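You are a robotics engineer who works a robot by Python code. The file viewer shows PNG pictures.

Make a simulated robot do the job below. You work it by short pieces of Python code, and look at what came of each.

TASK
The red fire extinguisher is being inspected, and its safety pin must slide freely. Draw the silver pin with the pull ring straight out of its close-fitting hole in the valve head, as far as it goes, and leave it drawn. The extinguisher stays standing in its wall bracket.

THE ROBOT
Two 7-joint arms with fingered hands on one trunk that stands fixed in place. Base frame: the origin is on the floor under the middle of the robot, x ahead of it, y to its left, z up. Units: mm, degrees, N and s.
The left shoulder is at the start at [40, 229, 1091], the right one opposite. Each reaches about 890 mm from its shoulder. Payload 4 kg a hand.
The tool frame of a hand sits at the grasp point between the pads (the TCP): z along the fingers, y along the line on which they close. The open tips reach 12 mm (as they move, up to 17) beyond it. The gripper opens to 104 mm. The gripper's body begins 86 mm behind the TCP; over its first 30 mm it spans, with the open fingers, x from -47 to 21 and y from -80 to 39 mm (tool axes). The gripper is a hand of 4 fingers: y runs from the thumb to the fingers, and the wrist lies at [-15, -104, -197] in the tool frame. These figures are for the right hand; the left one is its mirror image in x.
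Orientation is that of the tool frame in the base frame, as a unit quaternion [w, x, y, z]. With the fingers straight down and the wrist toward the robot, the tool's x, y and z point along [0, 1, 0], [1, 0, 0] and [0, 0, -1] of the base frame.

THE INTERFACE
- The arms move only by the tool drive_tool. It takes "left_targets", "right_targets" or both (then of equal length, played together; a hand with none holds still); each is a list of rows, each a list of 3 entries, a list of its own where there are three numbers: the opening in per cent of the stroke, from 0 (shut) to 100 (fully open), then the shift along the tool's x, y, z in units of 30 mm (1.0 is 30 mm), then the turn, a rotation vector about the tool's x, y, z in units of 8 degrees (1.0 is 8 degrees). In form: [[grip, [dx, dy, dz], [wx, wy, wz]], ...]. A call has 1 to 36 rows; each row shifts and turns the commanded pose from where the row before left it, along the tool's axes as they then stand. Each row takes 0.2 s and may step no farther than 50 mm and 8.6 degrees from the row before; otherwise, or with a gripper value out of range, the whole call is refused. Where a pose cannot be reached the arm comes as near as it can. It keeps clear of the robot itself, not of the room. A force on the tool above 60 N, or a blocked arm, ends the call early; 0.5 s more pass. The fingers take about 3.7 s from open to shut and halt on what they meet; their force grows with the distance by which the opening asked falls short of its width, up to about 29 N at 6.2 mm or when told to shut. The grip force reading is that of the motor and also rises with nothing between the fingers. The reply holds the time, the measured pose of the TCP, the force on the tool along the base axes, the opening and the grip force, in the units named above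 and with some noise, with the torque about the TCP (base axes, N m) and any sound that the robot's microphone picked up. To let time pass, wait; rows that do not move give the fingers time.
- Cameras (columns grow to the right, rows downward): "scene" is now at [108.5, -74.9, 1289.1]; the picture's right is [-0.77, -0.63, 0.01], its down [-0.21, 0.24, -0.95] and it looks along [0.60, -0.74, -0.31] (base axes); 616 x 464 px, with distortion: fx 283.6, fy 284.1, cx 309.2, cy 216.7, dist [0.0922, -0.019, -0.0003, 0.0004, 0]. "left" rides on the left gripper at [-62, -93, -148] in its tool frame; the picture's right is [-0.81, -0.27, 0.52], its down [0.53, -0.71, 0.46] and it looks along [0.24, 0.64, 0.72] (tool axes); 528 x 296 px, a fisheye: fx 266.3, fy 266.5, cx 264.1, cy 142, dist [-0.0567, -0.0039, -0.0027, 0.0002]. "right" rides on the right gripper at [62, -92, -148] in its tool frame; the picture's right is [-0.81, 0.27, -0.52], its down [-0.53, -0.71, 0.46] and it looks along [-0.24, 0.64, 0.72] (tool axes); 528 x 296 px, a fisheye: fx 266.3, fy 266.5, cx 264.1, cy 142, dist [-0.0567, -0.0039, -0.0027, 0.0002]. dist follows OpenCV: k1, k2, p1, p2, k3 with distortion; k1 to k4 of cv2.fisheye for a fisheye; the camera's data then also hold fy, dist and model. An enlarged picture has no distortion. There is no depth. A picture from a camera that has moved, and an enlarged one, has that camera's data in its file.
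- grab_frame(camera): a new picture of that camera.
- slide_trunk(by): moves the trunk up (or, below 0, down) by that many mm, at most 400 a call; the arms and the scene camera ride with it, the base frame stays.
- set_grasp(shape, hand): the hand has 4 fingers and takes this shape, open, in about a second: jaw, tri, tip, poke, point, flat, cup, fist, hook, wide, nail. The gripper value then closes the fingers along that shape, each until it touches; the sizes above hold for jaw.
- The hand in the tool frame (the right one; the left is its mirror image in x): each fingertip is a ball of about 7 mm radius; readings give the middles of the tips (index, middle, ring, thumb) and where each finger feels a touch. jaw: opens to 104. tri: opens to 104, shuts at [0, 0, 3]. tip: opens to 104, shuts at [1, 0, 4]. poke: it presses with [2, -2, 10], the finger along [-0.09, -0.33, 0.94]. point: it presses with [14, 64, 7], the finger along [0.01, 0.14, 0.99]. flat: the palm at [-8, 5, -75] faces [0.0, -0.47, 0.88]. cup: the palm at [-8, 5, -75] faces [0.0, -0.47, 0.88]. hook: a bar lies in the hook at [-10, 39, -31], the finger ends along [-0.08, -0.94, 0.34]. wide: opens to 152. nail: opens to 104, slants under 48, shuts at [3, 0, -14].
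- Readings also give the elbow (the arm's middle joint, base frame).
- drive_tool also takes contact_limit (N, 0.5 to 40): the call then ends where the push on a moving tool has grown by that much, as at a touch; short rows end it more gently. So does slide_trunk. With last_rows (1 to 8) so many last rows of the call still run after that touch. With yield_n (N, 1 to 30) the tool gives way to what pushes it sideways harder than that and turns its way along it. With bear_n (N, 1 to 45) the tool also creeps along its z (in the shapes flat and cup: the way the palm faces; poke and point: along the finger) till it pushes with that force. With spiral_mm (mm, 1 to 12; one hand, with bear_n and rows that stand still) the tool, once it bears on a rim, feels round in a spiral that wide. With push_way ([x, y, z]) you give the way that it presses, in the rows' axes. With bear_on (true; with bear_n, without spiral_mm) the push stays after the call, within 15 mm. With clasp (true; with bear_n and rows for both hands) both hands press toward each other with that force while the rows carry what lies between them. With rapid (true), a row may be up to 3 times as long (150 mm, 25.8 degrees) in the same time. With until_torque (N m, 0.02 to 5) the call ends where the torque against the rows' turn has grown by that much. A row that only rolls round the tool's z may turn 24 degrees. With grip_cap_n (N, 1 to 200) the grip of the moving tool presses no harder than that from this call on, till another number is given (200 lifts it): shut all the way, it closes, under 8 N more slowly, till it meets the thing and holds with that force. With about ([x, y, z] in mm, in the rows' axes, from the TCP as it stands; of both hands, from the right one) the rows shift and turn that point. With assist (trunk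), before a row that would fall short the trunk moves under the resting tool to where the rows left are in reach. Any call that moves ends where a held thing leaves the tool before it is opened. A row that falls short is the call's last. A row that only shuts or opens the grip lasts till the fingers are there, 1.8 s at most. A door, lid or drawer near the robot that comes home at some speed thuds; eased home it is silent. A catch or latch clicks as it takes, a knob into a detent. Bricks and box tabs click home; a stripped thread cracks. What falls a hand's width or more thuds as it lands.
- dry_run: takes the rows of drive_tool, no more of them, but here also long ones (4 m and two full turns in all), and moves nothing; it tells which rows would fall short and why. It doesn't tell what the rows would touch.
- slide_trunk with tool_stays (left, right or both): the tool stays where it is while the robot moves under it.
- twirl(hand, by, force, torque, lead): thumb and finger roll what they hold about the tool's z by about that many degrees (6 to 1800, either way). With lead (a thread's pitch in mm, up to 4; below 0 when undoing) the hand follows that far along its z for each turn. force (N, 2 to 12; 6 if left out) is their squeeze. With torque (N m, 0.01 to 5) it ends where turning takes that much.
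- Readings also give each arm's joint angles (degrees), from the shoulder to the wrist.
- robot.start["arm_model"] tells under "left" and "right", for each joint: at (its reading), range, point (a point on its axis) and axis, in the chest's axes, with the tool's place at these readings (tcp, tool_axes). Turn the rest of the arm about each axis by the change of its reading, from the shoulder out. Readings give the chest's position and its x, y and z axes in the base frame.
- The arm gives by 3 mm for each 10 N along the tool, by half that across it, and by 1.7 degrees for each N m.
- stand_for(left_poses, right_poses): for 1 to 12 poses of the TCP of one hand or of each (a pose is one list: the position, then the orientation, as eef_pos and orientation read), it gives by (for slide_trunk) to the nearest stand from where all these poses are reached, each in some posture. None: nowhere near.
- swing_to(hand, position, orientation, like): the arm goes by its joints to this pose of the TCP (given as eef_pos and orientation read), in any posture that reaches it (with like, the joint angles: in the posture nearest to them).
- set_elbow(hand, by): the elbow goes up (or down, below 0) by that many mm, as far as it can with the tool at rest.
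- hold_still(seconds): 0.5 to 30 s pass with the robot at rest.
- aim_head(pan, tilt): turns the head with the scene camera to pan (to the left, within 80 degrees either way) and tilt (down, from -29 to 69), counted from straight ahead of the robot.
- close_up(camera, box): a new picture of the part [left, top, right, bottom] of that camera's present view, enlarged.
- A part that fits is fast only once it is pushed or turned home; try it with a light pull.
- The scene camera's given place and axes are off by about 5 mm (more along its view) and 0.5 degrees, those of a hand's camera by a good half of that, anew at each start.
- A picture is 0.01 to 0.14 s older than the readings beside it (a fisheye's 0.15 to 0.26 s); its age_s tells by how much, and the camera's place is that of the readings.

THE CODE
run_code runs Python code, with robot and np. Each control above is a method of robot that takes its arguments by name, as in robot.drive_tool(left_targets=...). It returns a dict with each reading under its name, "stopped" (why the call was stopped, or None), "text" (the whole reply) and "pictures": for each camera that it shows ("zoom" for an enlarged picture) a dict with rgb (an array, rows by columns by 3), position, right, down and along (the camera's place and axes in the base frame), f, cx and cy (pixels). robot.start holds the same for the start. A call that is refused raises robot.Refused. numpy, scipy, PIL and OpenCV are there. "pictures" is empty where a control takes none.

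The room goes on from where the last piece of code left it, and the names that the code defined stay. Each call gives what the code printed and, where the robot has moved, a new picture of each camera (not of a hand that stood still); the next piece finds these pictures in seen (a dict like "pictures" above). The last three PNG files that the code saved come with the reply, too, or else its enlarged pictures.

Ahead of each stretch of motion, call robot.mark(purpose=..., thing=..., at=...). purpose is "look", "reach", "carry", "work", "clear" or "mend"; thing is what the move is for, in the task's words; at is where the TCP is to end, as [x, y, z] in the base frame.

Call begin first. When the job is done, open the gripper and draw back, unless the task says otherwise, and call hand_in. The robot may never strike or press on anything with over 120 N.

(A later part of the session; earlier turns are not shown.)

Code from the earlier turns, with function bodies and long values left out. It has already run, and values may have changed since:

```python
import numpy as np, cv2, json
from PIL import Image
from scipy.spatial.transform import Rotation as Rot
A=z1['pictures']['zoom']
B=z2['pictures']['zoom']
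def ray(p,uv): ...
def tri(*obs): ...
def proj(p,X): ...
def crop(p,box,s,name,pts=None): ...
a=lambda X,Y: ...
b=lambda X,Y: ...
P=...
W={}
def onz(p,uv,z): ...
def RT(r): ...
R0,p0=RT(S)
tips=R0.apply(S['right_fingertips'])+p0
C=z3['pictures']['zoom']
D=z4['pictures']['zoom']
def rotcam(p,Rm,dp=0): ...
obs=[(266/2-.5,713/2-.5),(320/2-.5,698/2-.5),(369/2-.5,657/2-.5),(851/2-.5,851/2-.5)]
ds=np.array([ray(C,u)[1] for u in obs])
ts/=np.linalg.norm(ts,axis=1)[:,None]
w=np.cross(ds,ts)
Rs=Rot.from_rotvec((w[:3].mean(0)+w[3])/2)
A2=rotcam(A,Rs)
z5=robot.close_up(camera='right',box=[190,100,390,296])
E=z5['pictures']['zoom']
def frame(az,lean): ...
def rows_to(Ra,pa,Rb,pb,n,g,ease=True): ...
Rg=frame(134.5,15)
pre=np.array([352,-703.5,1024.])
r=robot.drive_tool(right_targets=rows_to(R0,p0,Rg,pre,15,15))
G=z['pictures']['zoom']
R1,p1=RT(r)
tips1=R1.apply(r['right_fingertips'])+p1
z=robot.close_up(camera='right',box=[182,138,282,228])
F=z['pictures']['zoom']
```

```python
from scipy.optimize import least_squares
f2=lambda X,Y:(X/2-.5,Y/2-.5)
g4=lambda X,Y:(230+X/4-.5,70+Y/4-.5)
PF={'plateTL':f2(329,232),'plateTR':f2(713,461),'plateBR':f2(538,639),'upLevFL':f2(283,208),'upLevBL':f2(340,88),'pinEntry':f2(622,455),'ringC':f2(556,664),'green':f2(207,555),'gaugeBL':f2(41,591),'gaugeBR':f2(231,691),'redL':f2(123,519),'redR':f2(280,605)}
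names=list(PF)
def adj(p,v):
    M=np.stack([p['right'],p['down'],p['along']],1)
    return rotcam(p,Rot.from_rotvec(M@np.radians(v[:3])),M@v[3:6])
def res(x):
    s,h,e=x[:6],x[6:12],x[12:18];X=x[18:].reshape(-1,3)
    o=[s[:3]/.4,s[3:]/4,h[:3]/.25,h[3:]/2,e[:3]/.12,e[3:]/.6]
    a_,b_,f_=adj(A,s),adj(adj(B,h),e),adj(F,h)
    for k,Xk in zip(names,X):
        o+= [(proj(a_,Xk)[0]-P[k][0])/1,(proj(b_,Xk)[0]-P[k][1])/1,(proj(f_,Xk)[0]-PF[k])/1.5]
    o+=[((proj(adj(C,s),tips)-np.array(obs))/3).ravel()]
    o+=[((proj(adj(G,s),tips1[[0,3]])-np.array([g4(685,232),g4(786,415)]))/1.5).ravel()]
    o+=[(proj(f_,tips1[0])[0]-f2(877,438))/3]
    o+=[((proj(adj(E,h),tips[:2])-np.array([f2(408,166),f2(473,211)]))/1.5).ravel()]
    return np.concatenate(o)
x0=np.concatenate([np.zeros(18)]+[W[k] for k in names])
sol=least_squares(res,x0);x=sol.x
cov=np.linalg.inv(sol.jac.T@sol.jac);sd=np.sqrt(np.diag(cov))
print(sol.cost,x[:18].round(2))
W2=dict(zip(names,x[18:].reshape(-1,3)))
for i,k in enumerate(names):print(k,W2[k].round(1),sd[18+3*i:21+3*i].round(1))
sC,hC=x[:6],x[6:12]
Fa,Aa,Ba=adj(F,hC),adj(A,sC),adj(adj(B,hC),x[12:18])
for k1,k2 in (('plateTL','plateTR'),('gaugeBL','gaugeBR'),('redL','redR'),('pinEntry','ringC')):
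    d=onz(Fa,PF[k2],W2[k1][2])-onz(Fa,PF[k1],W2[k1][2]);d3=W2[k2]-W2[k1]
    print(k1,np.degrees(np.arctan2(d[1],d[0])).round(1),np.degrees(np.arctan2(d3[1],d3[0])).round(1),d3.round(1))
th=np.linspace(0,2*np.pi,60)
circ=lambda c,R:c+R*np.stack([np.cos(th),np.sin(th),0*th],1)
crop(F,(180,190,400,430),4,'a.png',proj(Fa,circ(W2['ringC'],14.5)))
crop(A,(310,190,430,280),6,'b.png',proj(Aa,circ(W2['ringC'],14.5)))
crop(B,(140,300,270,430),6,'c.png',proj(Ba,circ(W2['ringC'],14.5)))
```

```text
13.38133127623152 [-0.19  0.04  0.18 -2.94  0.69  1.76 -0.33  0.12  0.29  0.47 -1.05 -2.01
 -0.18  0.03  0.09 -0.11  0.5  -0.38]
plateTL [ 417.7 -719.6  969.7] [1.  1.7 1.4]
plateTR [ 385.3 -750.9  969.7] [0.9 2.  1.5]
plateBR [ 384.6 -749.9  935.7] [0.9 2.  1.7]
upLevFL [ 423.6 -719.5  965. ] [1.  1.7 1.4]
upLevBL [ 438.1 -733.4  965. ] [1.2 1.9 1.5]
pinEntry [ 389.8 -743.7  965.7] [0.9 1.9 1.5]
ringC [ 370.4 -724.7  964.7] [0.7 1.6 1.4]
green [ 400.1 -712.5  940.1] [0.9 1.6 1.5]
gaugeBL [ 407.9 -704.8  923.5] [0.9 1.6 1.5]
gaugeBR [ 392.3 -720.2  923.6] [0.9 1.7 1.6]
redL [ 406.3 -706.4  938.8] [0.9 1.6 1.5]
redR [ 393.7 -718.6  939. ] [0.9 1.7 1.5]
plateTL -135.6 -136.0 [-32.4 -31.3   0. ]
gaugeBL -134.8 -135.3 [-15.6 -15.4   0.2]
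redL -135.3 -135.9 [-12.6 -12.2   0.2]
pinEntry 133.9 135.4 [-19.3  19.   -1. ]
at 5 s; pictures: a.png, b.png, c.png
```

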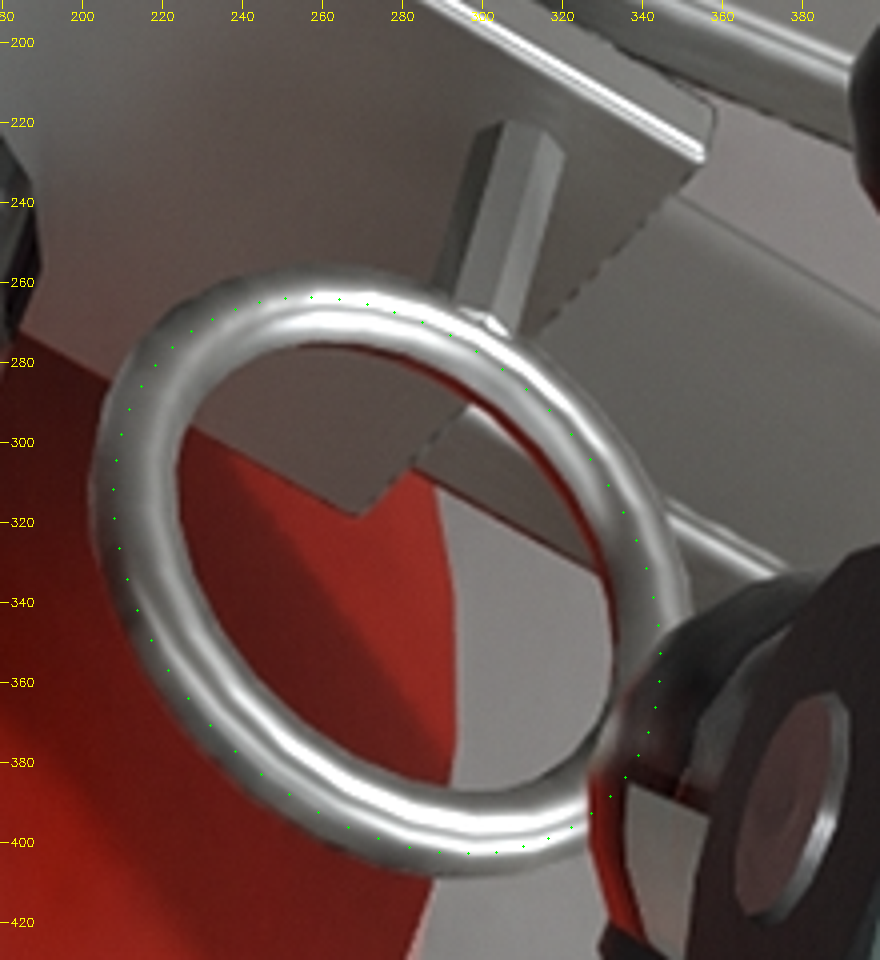

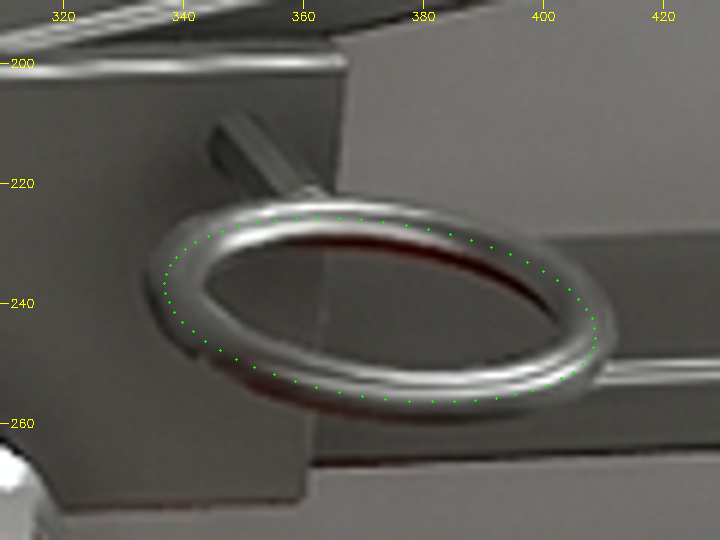

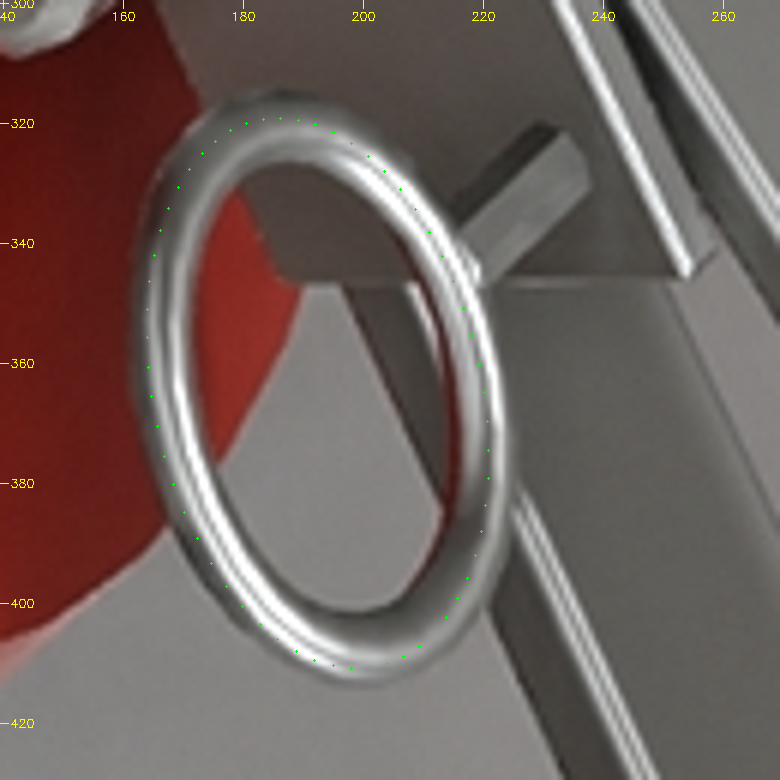

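```python
az=134.3;u=np.array([np.cos(np.radians(az)),np.sin(np.radians(az)),0]);up=np.array([0,0,1.]);lat=np.cross(u,up)
ring=W2['ringC'].copy()
Rg=frame(az,15)
Gp=ring+13.5*u-Rg.apply([0.3,0,0])
def rows_path(Ra,pa,Rb,pts,g):
    rv=(Ra.inv()*Rb).as_rotvec();rows=[];Rp,pp=Ra,pa
    for i,pn in enumerate(pts):
        Rn=Ra*Rot.from_rotvec(rv*(i+1)/len(pts))
        rows.append([float(g if np.isscalar(g) else g[i]),(Rp.inv().apply(pn-pp)/30).tolist(),(np.degrees((Rp.inv()*Rn).as_rotvec())/8).tolist()])
        Rp,pp=Rn,pn
    return rows
def show(r):
    for k in('stopped','time','right_eef_pos','right_orientation','right_contact_force','right_wrist_torque','right_finger_gap','right_finger_force','right_fingertips'):print(k,r.get(k))
    print([l for l in r['text'].split('\n') if not l.startswith(('left_','chest','head','trunk','time','right_eef','right_ori','right_wrist','right_finger_','right_fingertips','right_shape'))])
T=Gp+18*up
pts=[]
for t in np.linspace(0,1,6)[1:]:
    sh=1-(1-t)**2;sv=t*t*(3-2*t)
    pts.append(p1+(T-p1)*np.array([sh,sh,sv]))
robot.mark(purpose='reach',thing='pull ring of the safety pin',at=Gp.round(1).tolist())
r=robot.drive_tool(right_targets=rows_path(R1,p1,Rg,pts,15));show(r);print('target',T)
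R2,p2=RT(r);tips2=R2.apply(r['right_fingertips'])+p2
F2=robot.close_up(camera='right',box=[200,140,300,230])['pictures']['zoom']
G2=robot.close_up(camera='scene',box=[330,215,430,290])['pictures']['zoom']
ov=np.vstack([circ(ring,14),tips2[[0,3]]]+[W2[k] for k in names])
crop(F2,(0,0,528,528),2,'a.png',proj(adj(F2,hC),ov))
crop(G2,(230,100,530,330),4,'b.png',proj(adj(G2,sC),ov))
print(tips2[0]-ring)
```

```text
stopped None
time 6.3
right_eef_pos [360.9, -717.3, 982.6]
right_orientation [0.12, 0.919, 0.372, 0.049]
right_contact_force [0.7, 0.2, -0.3]
right_wrist_torque [-0.02, -0.02, -0.02]
right_finger_gap 15.0
right_finger_force 0.1
right_fingertips [[0.3, 14.0, 4.1], [-9.1, -4.5, -47.1], [-25.0, -6.6, -55.9], [0.3, -16.1, 3.0]]
['right_contact_force: [0.7, 0.2, -0.3]', 'right_joint angles: [39.3, 125.3, -57.1, 108.1, 63.3, -34.4, 66.2]', 'right_elbow: [-57.7, -527.2, 1242.3]', "right joints allow a turn about the tool's z of: [80.0, -10.0]"]
target [ 360.79144948 -715.21272238  982.69283373]
[ 0.82628705 -2.90222779 17.54434231]
at 6 s; pictures: scene, right, a.png, b.png
```

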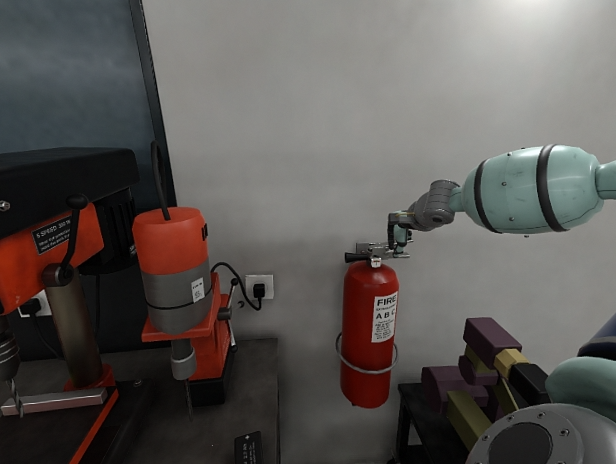

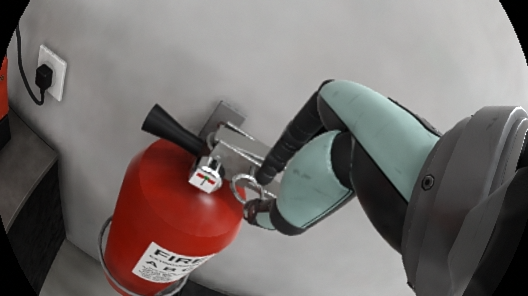

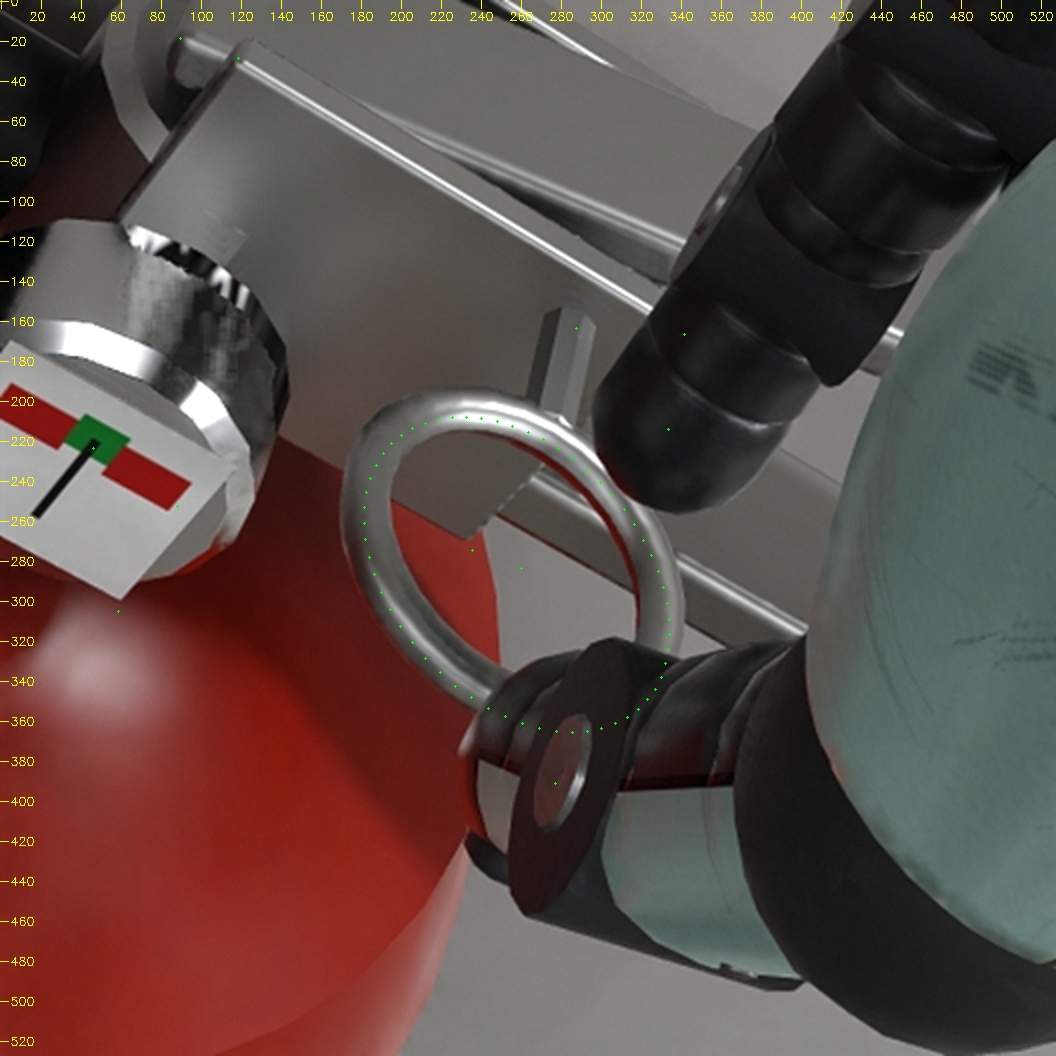

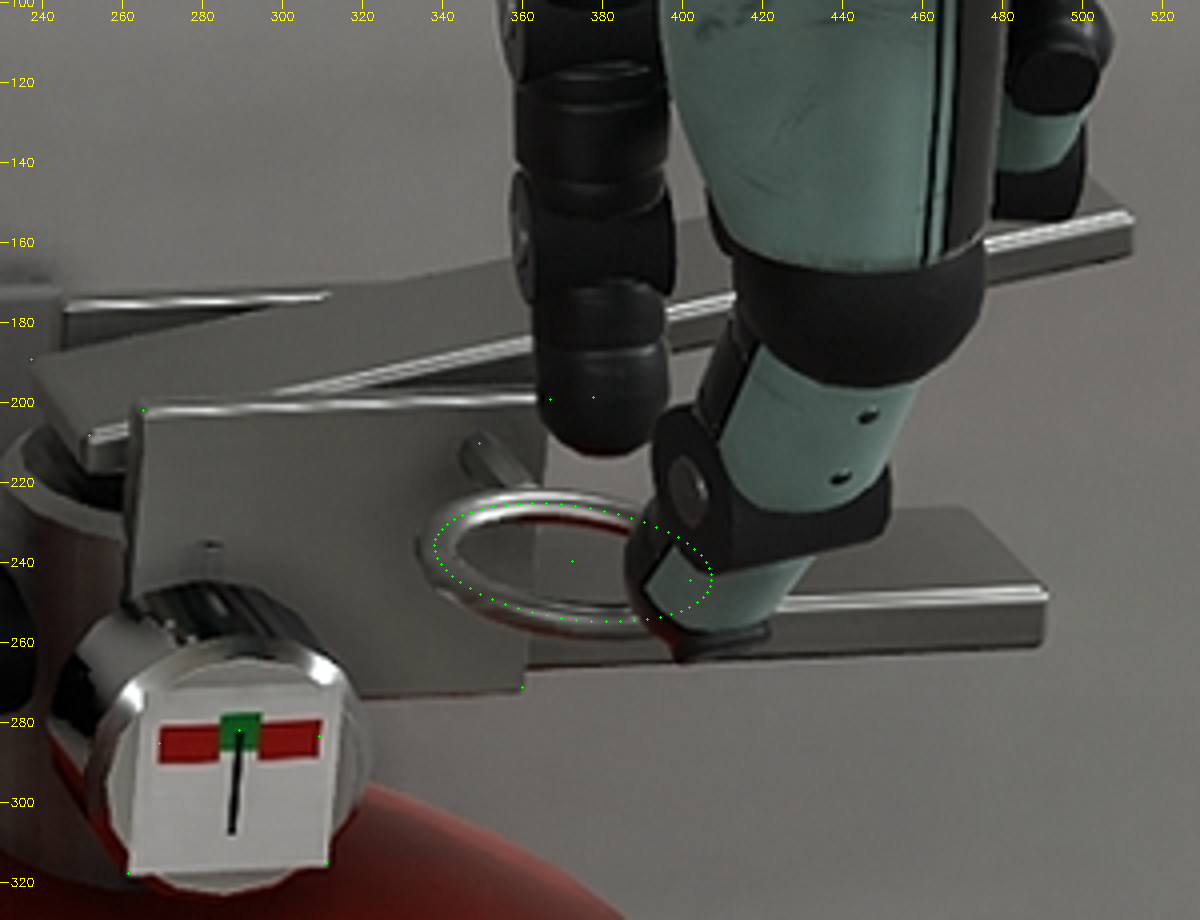

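```python
Gp2=Gp+0.7*lat-0.3*u
pts=[p2+(Gp2-p2)*np.array([min(1,2*t),min(1,2*t),t]) for t in (.25,.5,.75,1)]
r=robot.drive_tool(right_targets=rows_path(R2,p2,R2,pts,15),contact_limit=4);show(r);print('target',Gp2)
def look(r,shift=0):
    Rr,pr=RT(r);tp=Rr.apply(r['right_fingertips'])+pr
    Fx=robot.close_up(camera='right',box=[200,130,300,220])['pictures']['zoom']
    Gx=robot.close_up(camera='scene',box=[330,215,430,290])['pictures']['zoom']
    ov=np.vstack([circ(ring+shift*u,14),tp[[0,3]]]+[W2[k] for k in names])
    crop(Fx,(0,0,528,528),2,'a.png',proj(adj(Fx,hC),ov))
    crop(Gx,(230,120,530,350),4,'b.png',proj(adj(Gx,sC),ov))
    print('tcp,index,thumb (along,left,up)',((np.vstack([pr,tp[[0,3]]])-ring)@np.stack([u,lat,up],1)).round(1))
    return Fx,Gx
F3,G3=look(r)
```

```text
stopped None
time 7.6
right_eef_pos [360.1, -714.5, 965.1]
right_orientation [0.12, 0.919, 0.372, 0.05]
right_contact_force [0.4, 0.3, 0.2]
right_wrist_torque [0.03, 0.0, 0.03]
right_finger_gap 15.0
right_finger_force 0.0
right_fingertips [[0.3, 14.0, 4.1], [-9.1, -4.5, -47.1], [-25.0, -6.6, -55.9], [0.3, -16.1, 3.0]]
['right_contact_force: [0.4, 0.3, 0.2]', 'right_joint angles: [40.3, 124.0, -59.5, 109.3, 58.4, -34.4, 70.3]', 'right_elbow: [-57.2, -526.7, 1230.6]', "right joints allow a turn about the tool's z of: [80.0, -10.0]"]
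target [ 361.50195898 -714.9385395   964.69283373]
tcp,index,thumb (along,left,up) [[14.5 -0.3  0.4]
 [-0.1 -0.   0.1]
 [29.3  0.1 -6.6]]
at 8 s; pictures: scene, right, a.png, b.png
```

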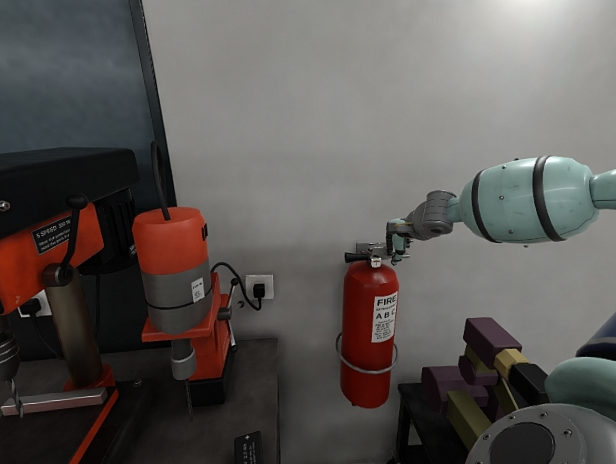

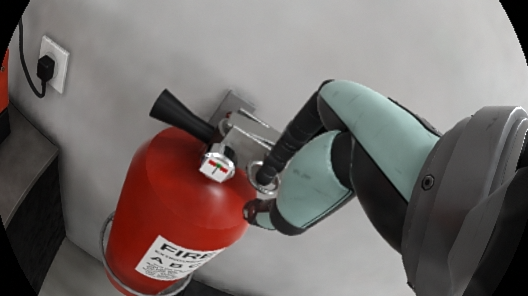

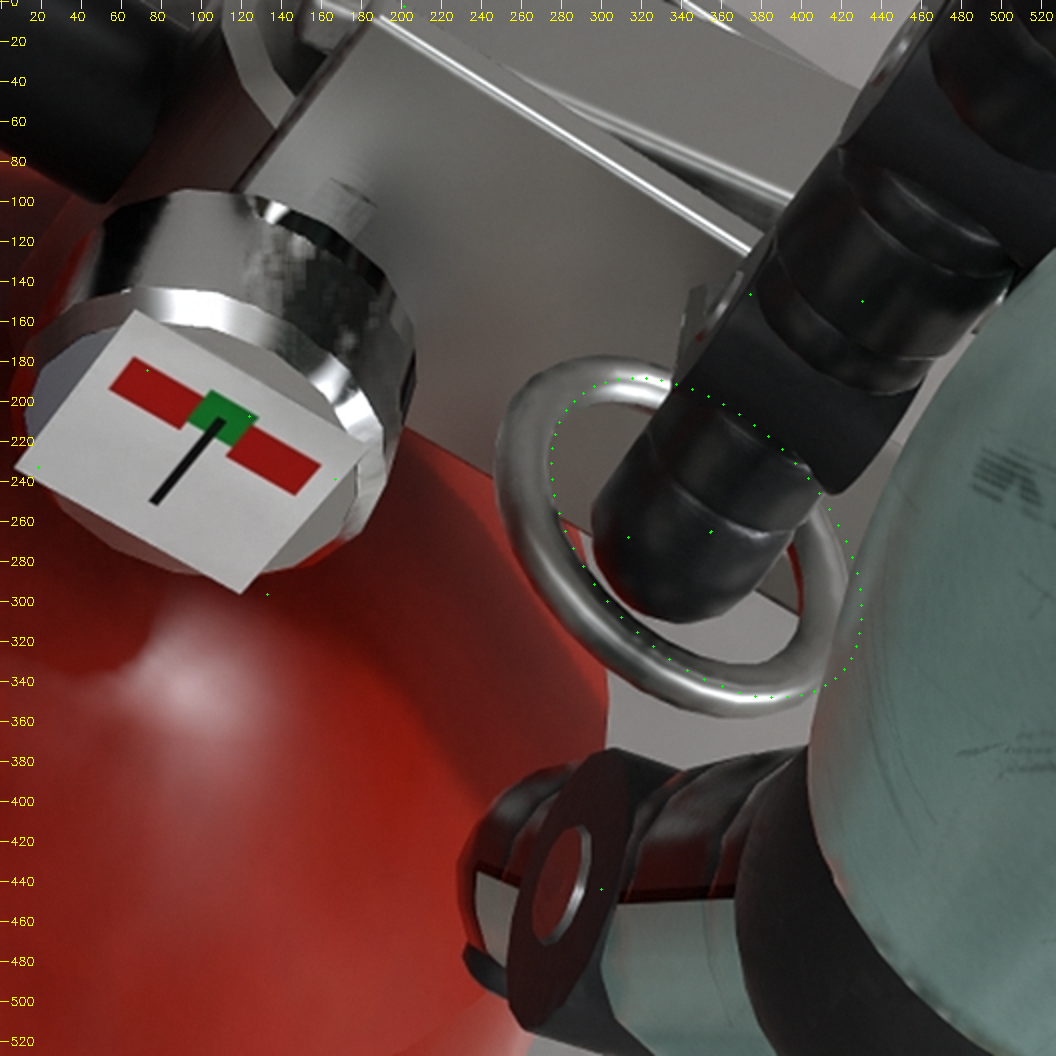

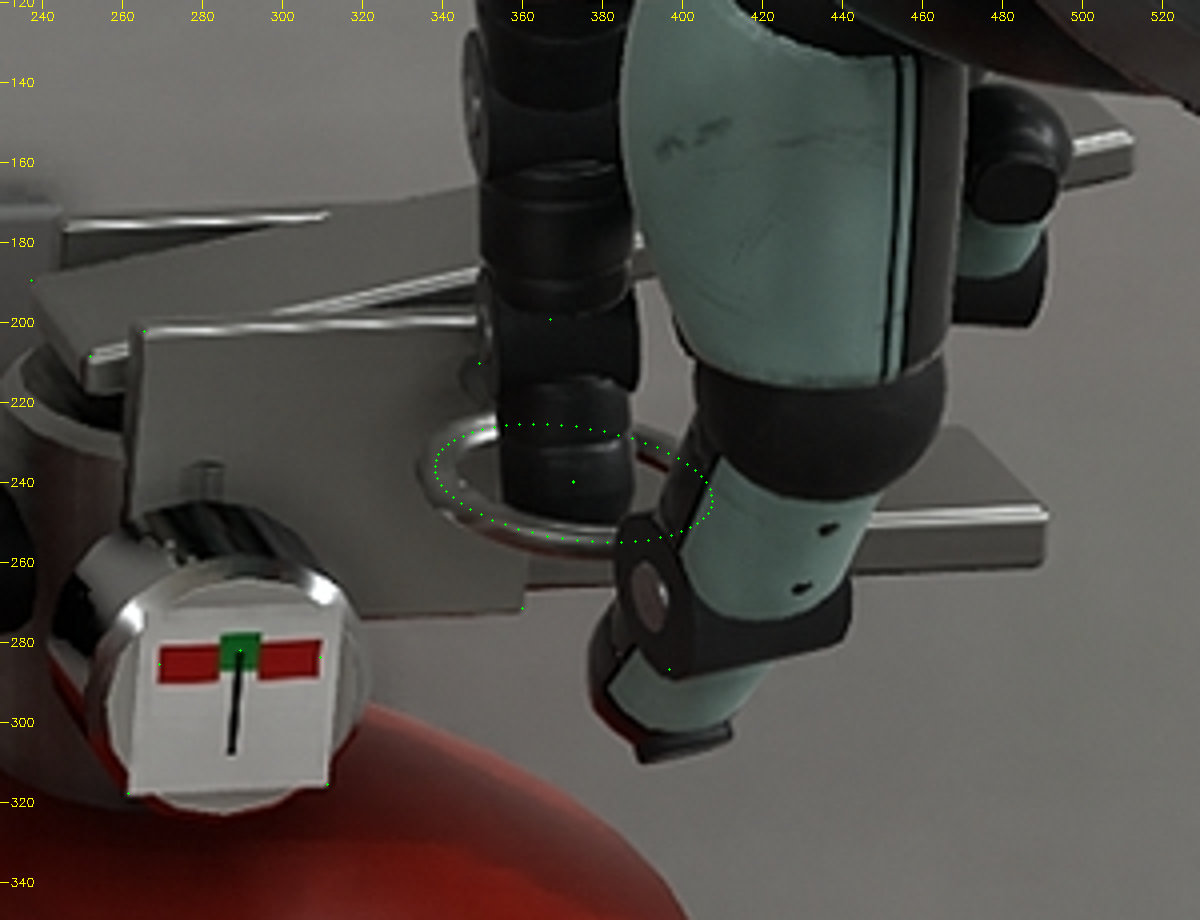

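```python
dt=lambda v:(Rg.inv().apply(v)/30).tolist()
Z=[0,0,0]
r=robot.drive_tool(right_targets=[[0,dt(-1.5*up-0.5*u),Z],[0,Z,Z],[0,Z,Z],[0,Z,Z]],grip_cap_n=16);show(r)
F4,G4=look(r)
```

```text
stopped None
time 8.9
right_eef_pos [361.1, -715.8, 963.1]
right_orientation [0.12, 0.92, 0.371, 0.049]
right_contact_force [2.6, -5.8, -0.7]
right_wrist_torque [0.02, 0.0, -0.06]
right_finger_gap 0.1
right_finger_force 16.4
right_fingertips [[0.5, 5.2, 5.8], [-8.4, -4.5, -48.6], [-25.2, -7.4, -57.5], [1.6, -5.5, 3.1]]
['right_contact_force: [2.6, -5.8, -0.7]', 'right_mean force: [1.4, -1.91, 0.58]', 'right_touch: [[3.2, 3.3, -2.2], -, -, [0.8, -2.3, -1.8]]', 'right_joint angles: [40.3, 123.7, -59.7, 108.9, 58.2, -34.2, 70.3]', 'right_elbow: [-58.1, -529.7, 1230.7]', "right joints allow a turn about the tool's z of: [80.0, -10.0]"]
tcp,index,thumb (along,left,up) [[12.9 -0.5 -1.6]
 [ 6.3 -0.  -5.9]
 [17.4  1.1 -6. ]]
at 9 s; pictures: scene, right, a.png, b.png
```

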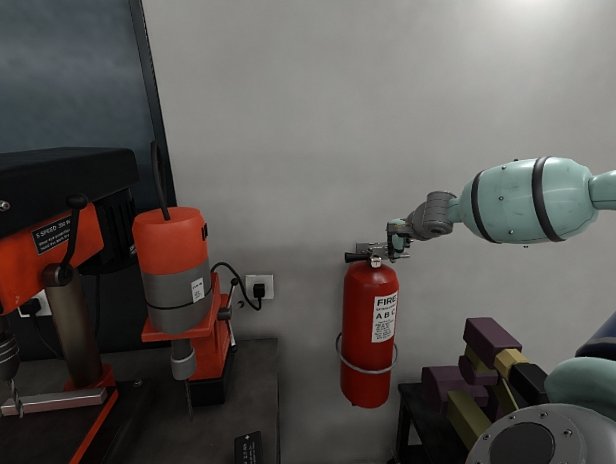

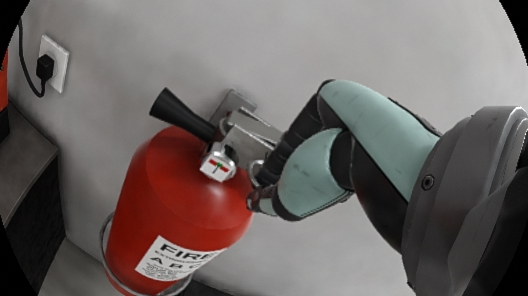

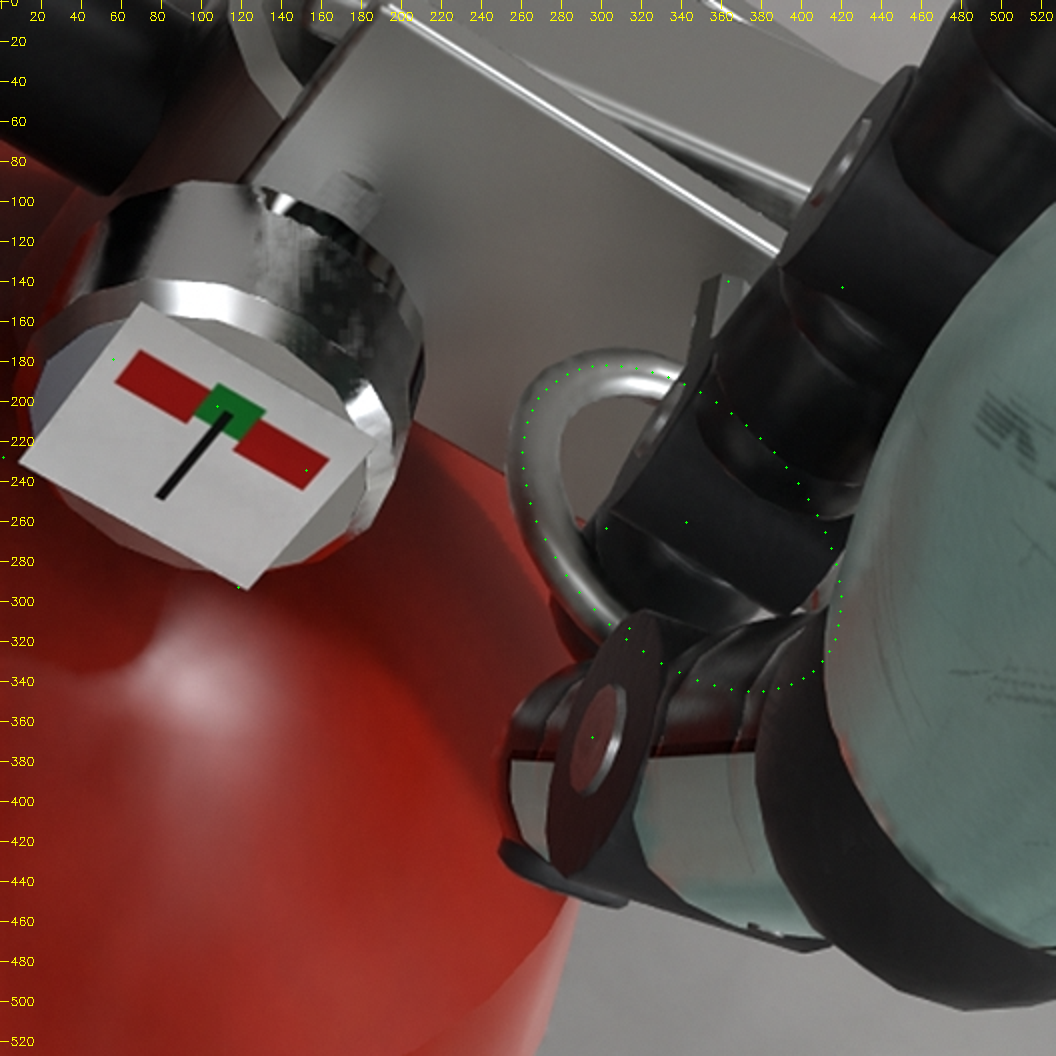

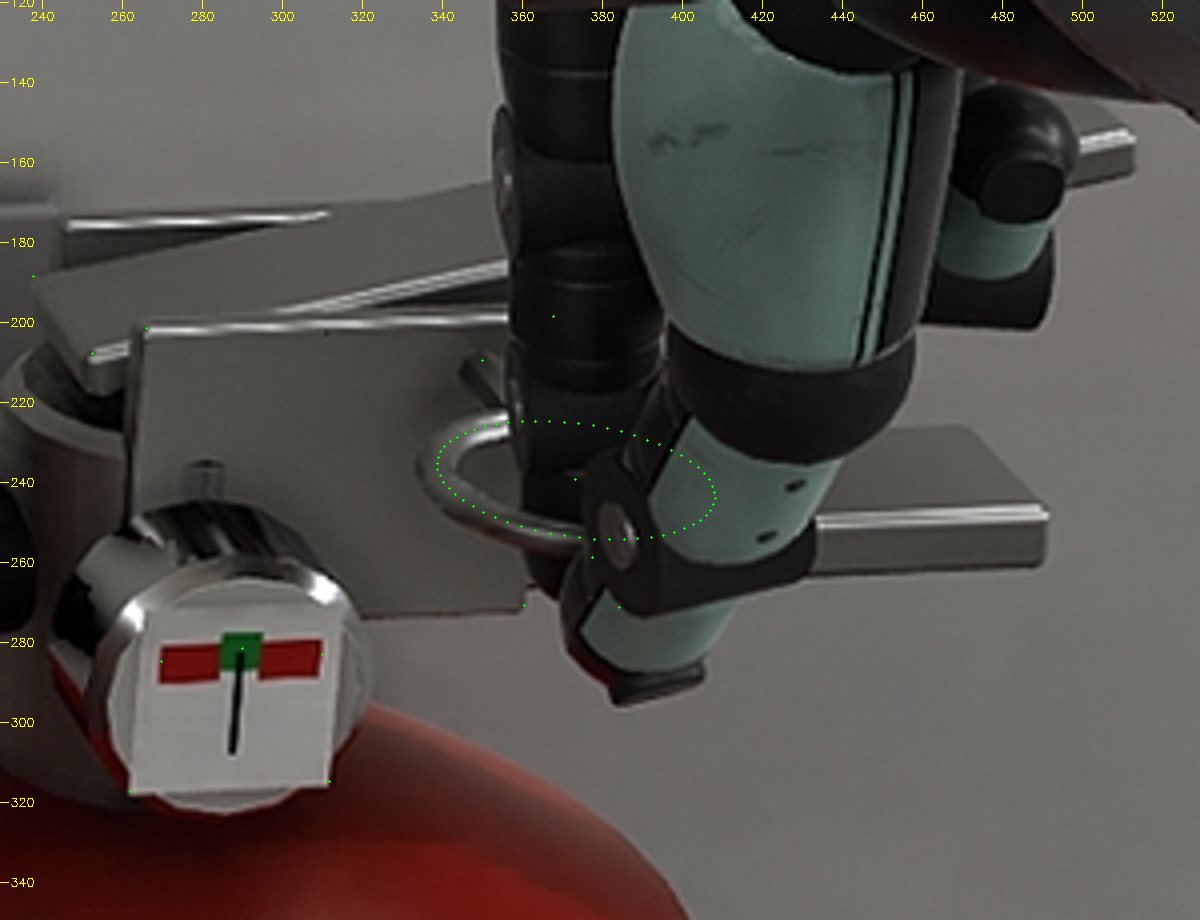

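```python
R4,p4=RT(r)
Mx=np.stack([u,lat,up],1)
robot.mark(purpose='work',thing='safety pin',at=(p4+18*u).round(1).tolist())
r=robot.drive_tool(right_targets=[[0,dt(s*u),Z] for s in (1.5,2.5,3,3,3,3,2)],contact_limit=10,grip_cap_n=24);show(r)
print('force along,left,up',np.array(r['right_contact_force'])@Mx)
F5,G5=look(r,(RT(r)[1]-p4)@u)
```

```text
stopped None
time 10.6
right_eef_pos [348.1, -704.5, 960.4]
right_orientation [0.118, 0.92, 0.371, 0.048]
right_contact_force [3.2, -5.4, -0.1]
right_wrist_torque [0.0, 0.01, -0.04]
right_finger_gap 0.1
right_finger_force 23.9
right_fingertips [[1.8, 3.7, 4.4], [-9.8, -3.3, -59.4], [-24.4, -3.8, -65.7], [0.0, -3.9, 1.7]]
['right_contact_force: [3.2, -5.4, -0.1]', 'right_touch: [[2.2, 2.7, -4.1], -, -, [1.0, -1.5, -4.2]]', 'right_joint angles: [41.9, 125.8, -61.8, 112.5, 56.1, -34.5, 72.8]', 'right_elbow: [-70.8, -524.8, 1233.4]', "right joints allow a turn about the tool's z of: [90.0, -20.0]"]
force along,left,up [-6.09966968 -1.48122579 -0.1       ]
tcp,index,thumb (along,left,up) [[30.  -1.9 -4.3]
 [25.3 -0.1 -7.6]
 [33.4 -1.9 -6.9]]
at 11 s; pictures: scene, right, a.png, b.png
```

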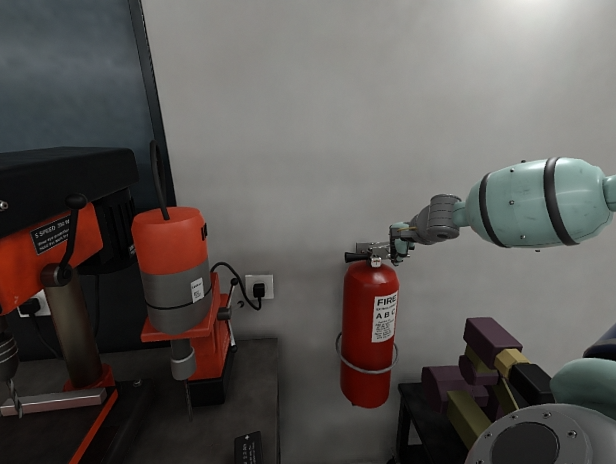

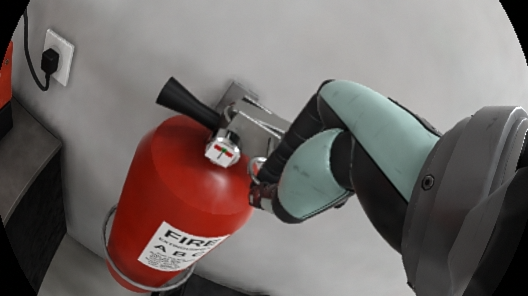

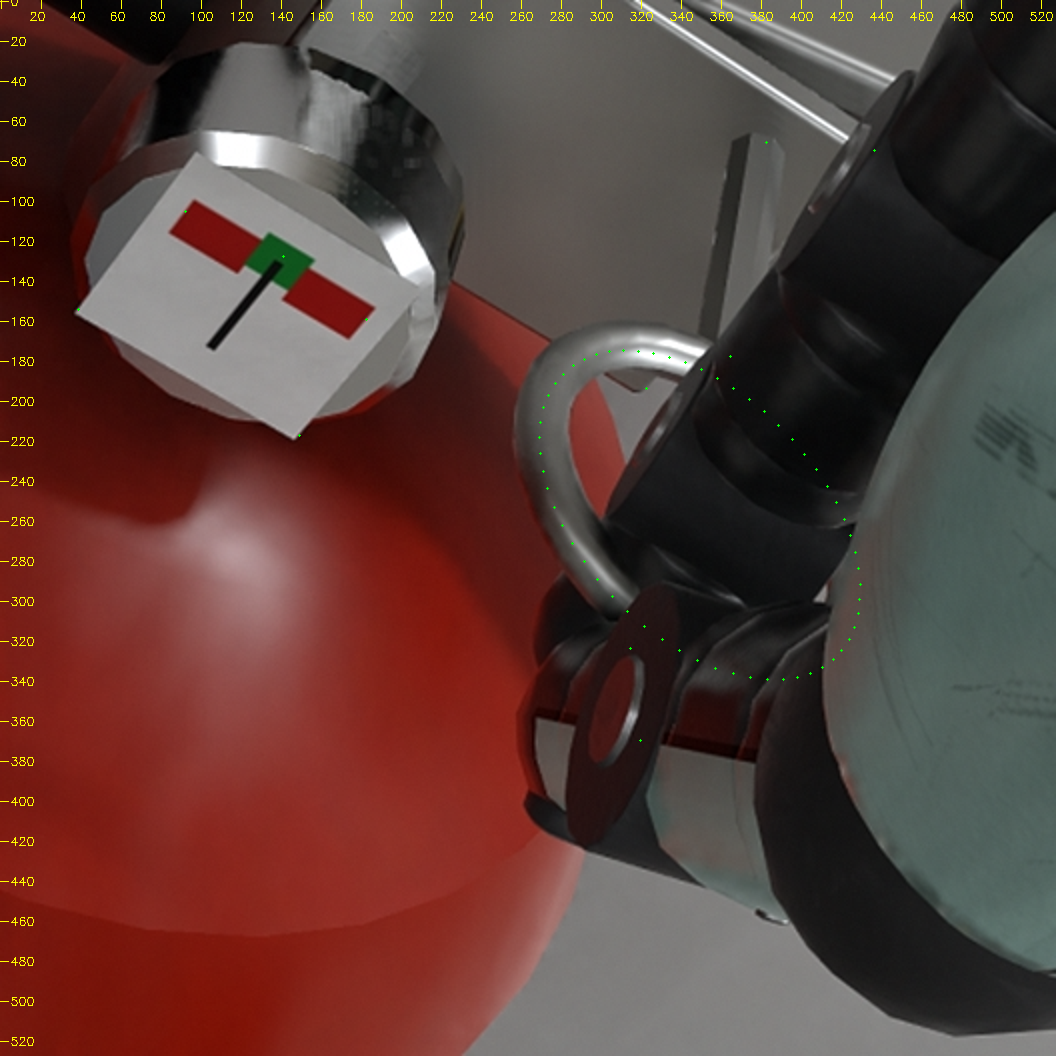

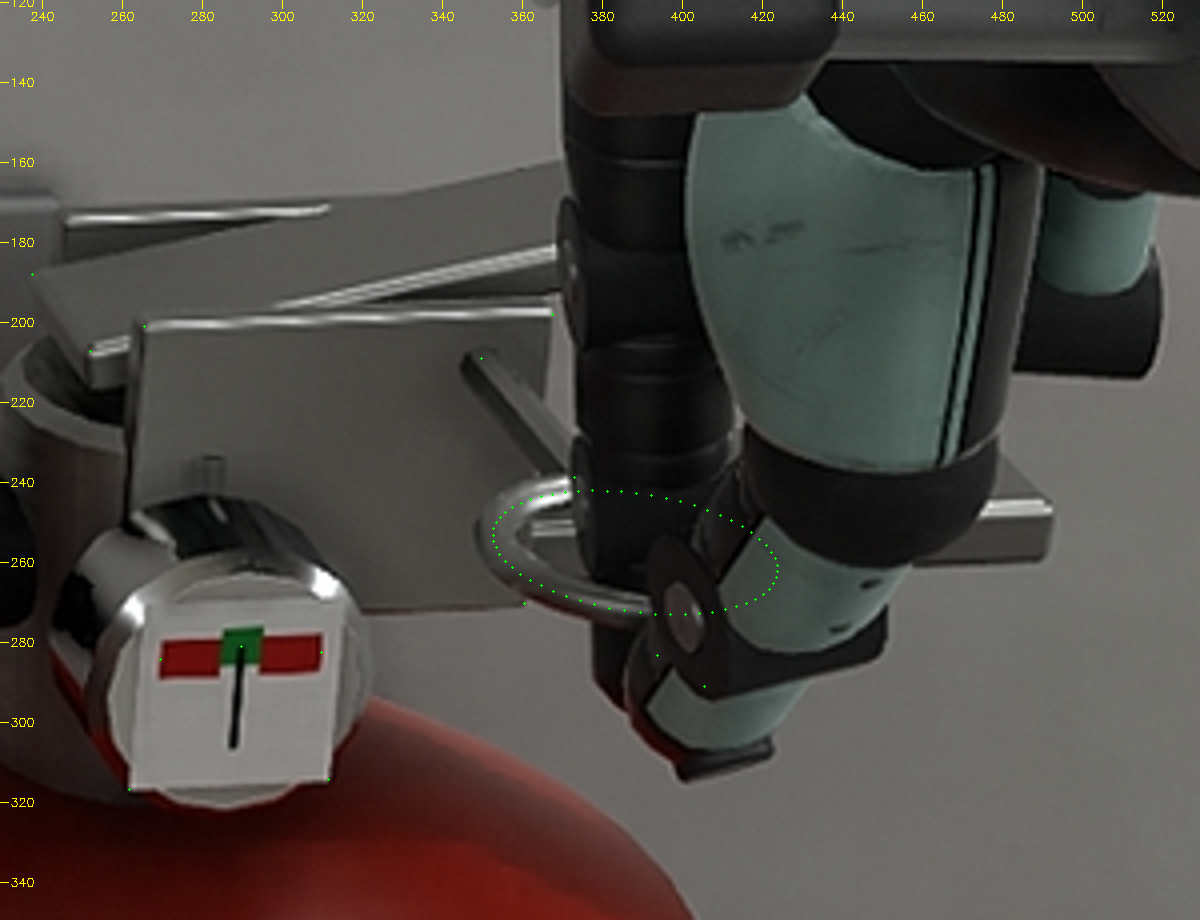

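```python
R5,p5=RT(r)
robot.mark(purpose='work',thing='safety pin',at=(p5+36*u).round(1).tolist())
rows=[[0,dt(2.6*u+(0.25*lat+0.3*up)*(i<4)),Z] for i in range(14)]
r=robot.drive_tool(right_targets=rows,contact_limit=8);show(r)
print('force along,left,up',np.array(r['right_contact_force'])@Mx)
F6,G6=look(r,(RT(r)[1]-p4)@u)
```

```text
stopped None
time 13.8
right_eef_pos [327.1, -678.4, 958.6]
right_orientation [0.117, 0.92, 0.371, 0.047]
right_contact_force [6.7, -10.1, -3.0]
right_wrist_torque [0.03, 0.04, -0.01]
right_finger_gap 0.1
right_finger_force 23.6
right_fingertips [[1.8, 3.7, 4.4], [-9.8, -3.3, -59.4], [-24.4, -3.8, -65.7], [0.9, -4.0, 2.3]]
['right_contact_force: [6.7, -10.1, -3.0]', 'right_touch: [[2.8, 3.7, -2.8], -, -, [1.3, -1.2, -2.5]]', 'right_joint angles: [45.4, 130.2, -65.0, 120.0, 52.5, -35.7, 77.0]', 'right_elbow: [-93.4, -509.8, 1240.4]', "right joints allow a turn about the tool's z of: [130.0, -20.0]"]
force along,left,up [-11.90787902  -2.25885307  -3.        ]
tcp,index,thumb (along,left,up) [[63.4  1.3 -6.1]
 [58.7  3.1 -9.4]
 [66.7  2.2 -9.3]]
at 14 s; pictures: scene, right, a.png, b.png
```

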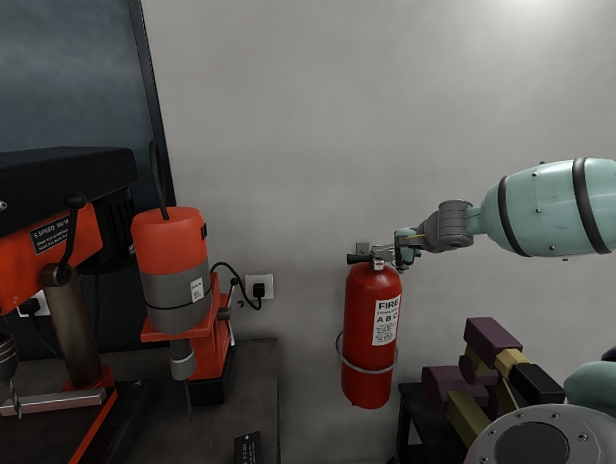

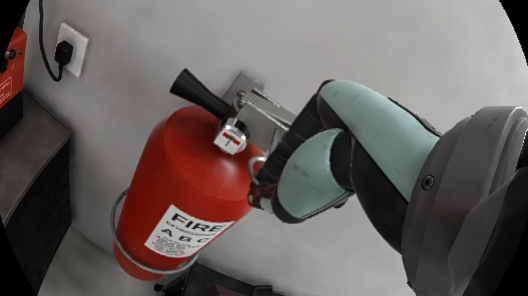

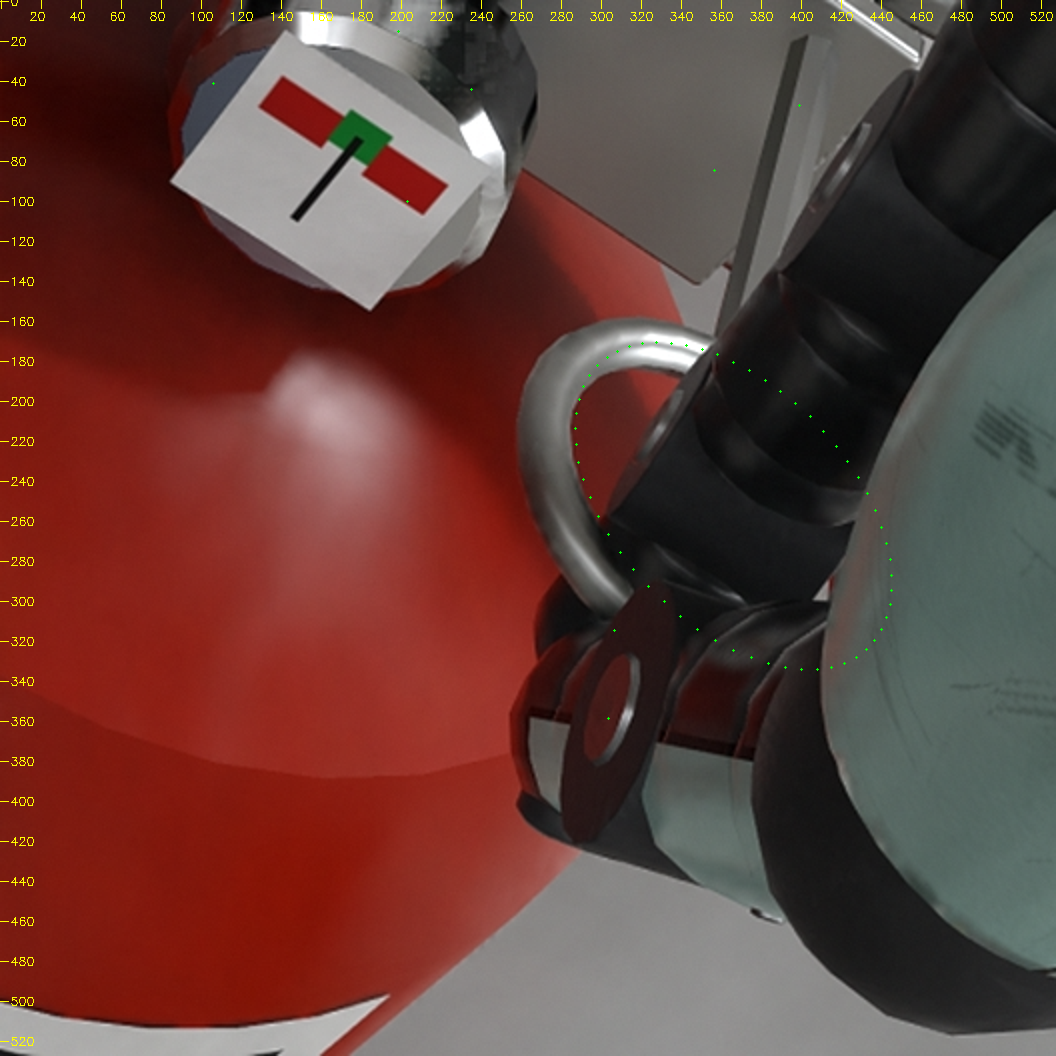

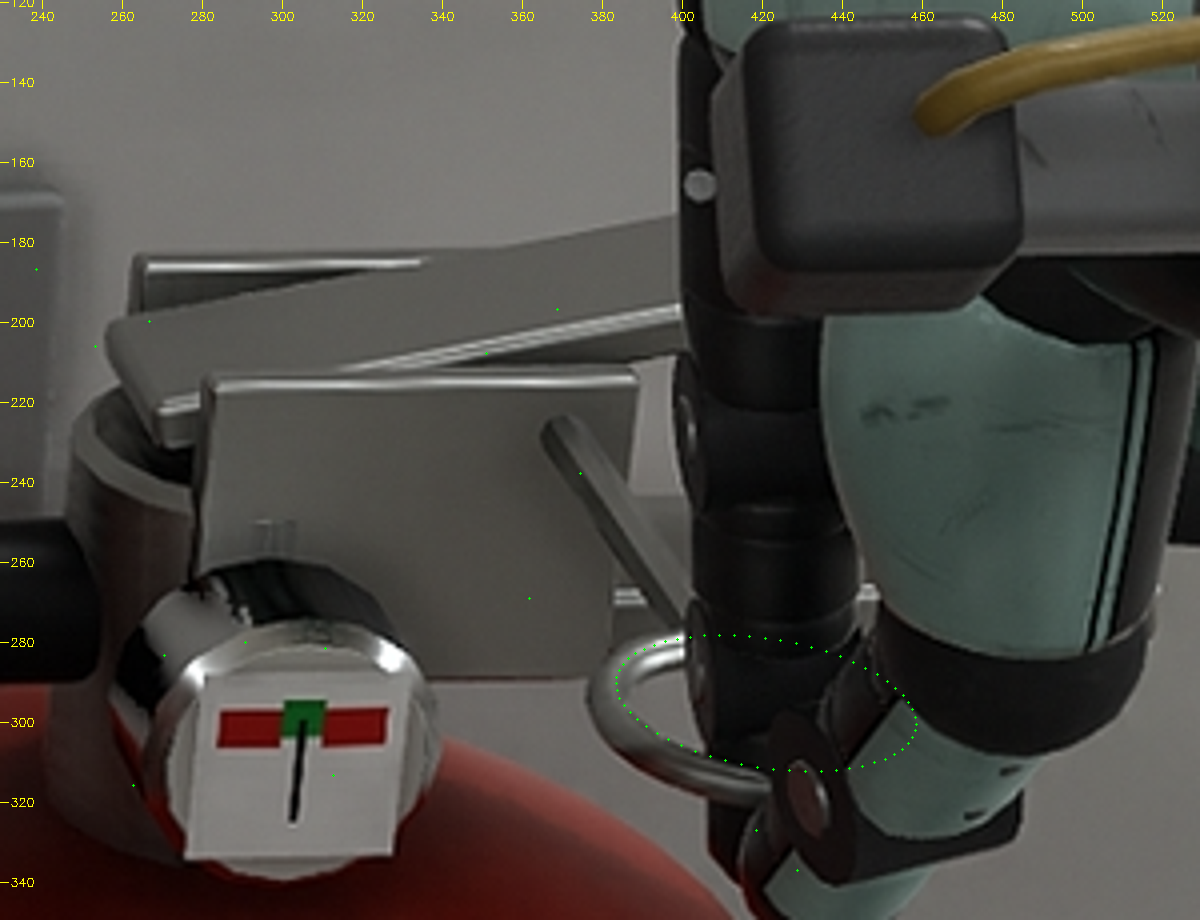

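```python
r6=r;R6,p6=RT(r)
F7=robot.close_up(camera='right',box=[195,85,315,205])['pictures']['zoom']
crop(F7,(0,0,528,528),2,'a.png',proj(adj(F7,hC),np.array([W2[k] for k in names])))
D2=robot.close_up(camera='scene',box=[290,220,530,420])['pictures']['zoom']
Image.fromarray(np.hstack([D['rgb'][:,120:330],D2['rgb'][:,120:330]]).astype(np.uint8)).resize((1050,1155),Image.BICUBIC).save('b.png')
g=lambda X,Y:(230+X/4-.5,120+Y/4-.5)
O6={'plateTL':g(209,386),'plateTR':g(638,381),'plateBR':g(609,679),'pinEntry':g(559,429),'green':g(304,719),'gaugeBL':g(186,859),'gaugeBR':g(393,857),'upLevFL':g(158,413)}
OF6={'plateBR':f2(698,285),'green':f2(360,138),'gaugeBL':f2(170,182),'gaugeBR':f2(370,311),'pinEntry':f2(815,48)}
c0=W2['pinEntry']
def posefit(sets):
    def rs(v):
        o=[v[:3]/5]
        for cam,O,sg in sets:
            for k,uv in O.items():
                o.append((proj(cam,Rot.from_rotvec(Mx@np.radians(v[:3])).apply(W2[k]-c0)+c0+Mx@v[3:])[0]-uv)/sg)
        return np.concatenate(o)
    s=least_squares(rs,np.zeros(6));print('cost',s.cost,'rot',s.x[:3].round(1),'shift',s.x[3:].round(1));return s.x
v6=posefit([(adj(G6,sC),O6,1),(adj(F6,hC),OF6,2)])
```

```text
cost 7.70674100518151 rot [ 0. -1. -3.] shift [19.5 -0.9  0.5]
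at 14 s; pictures: a.png, b.png
```

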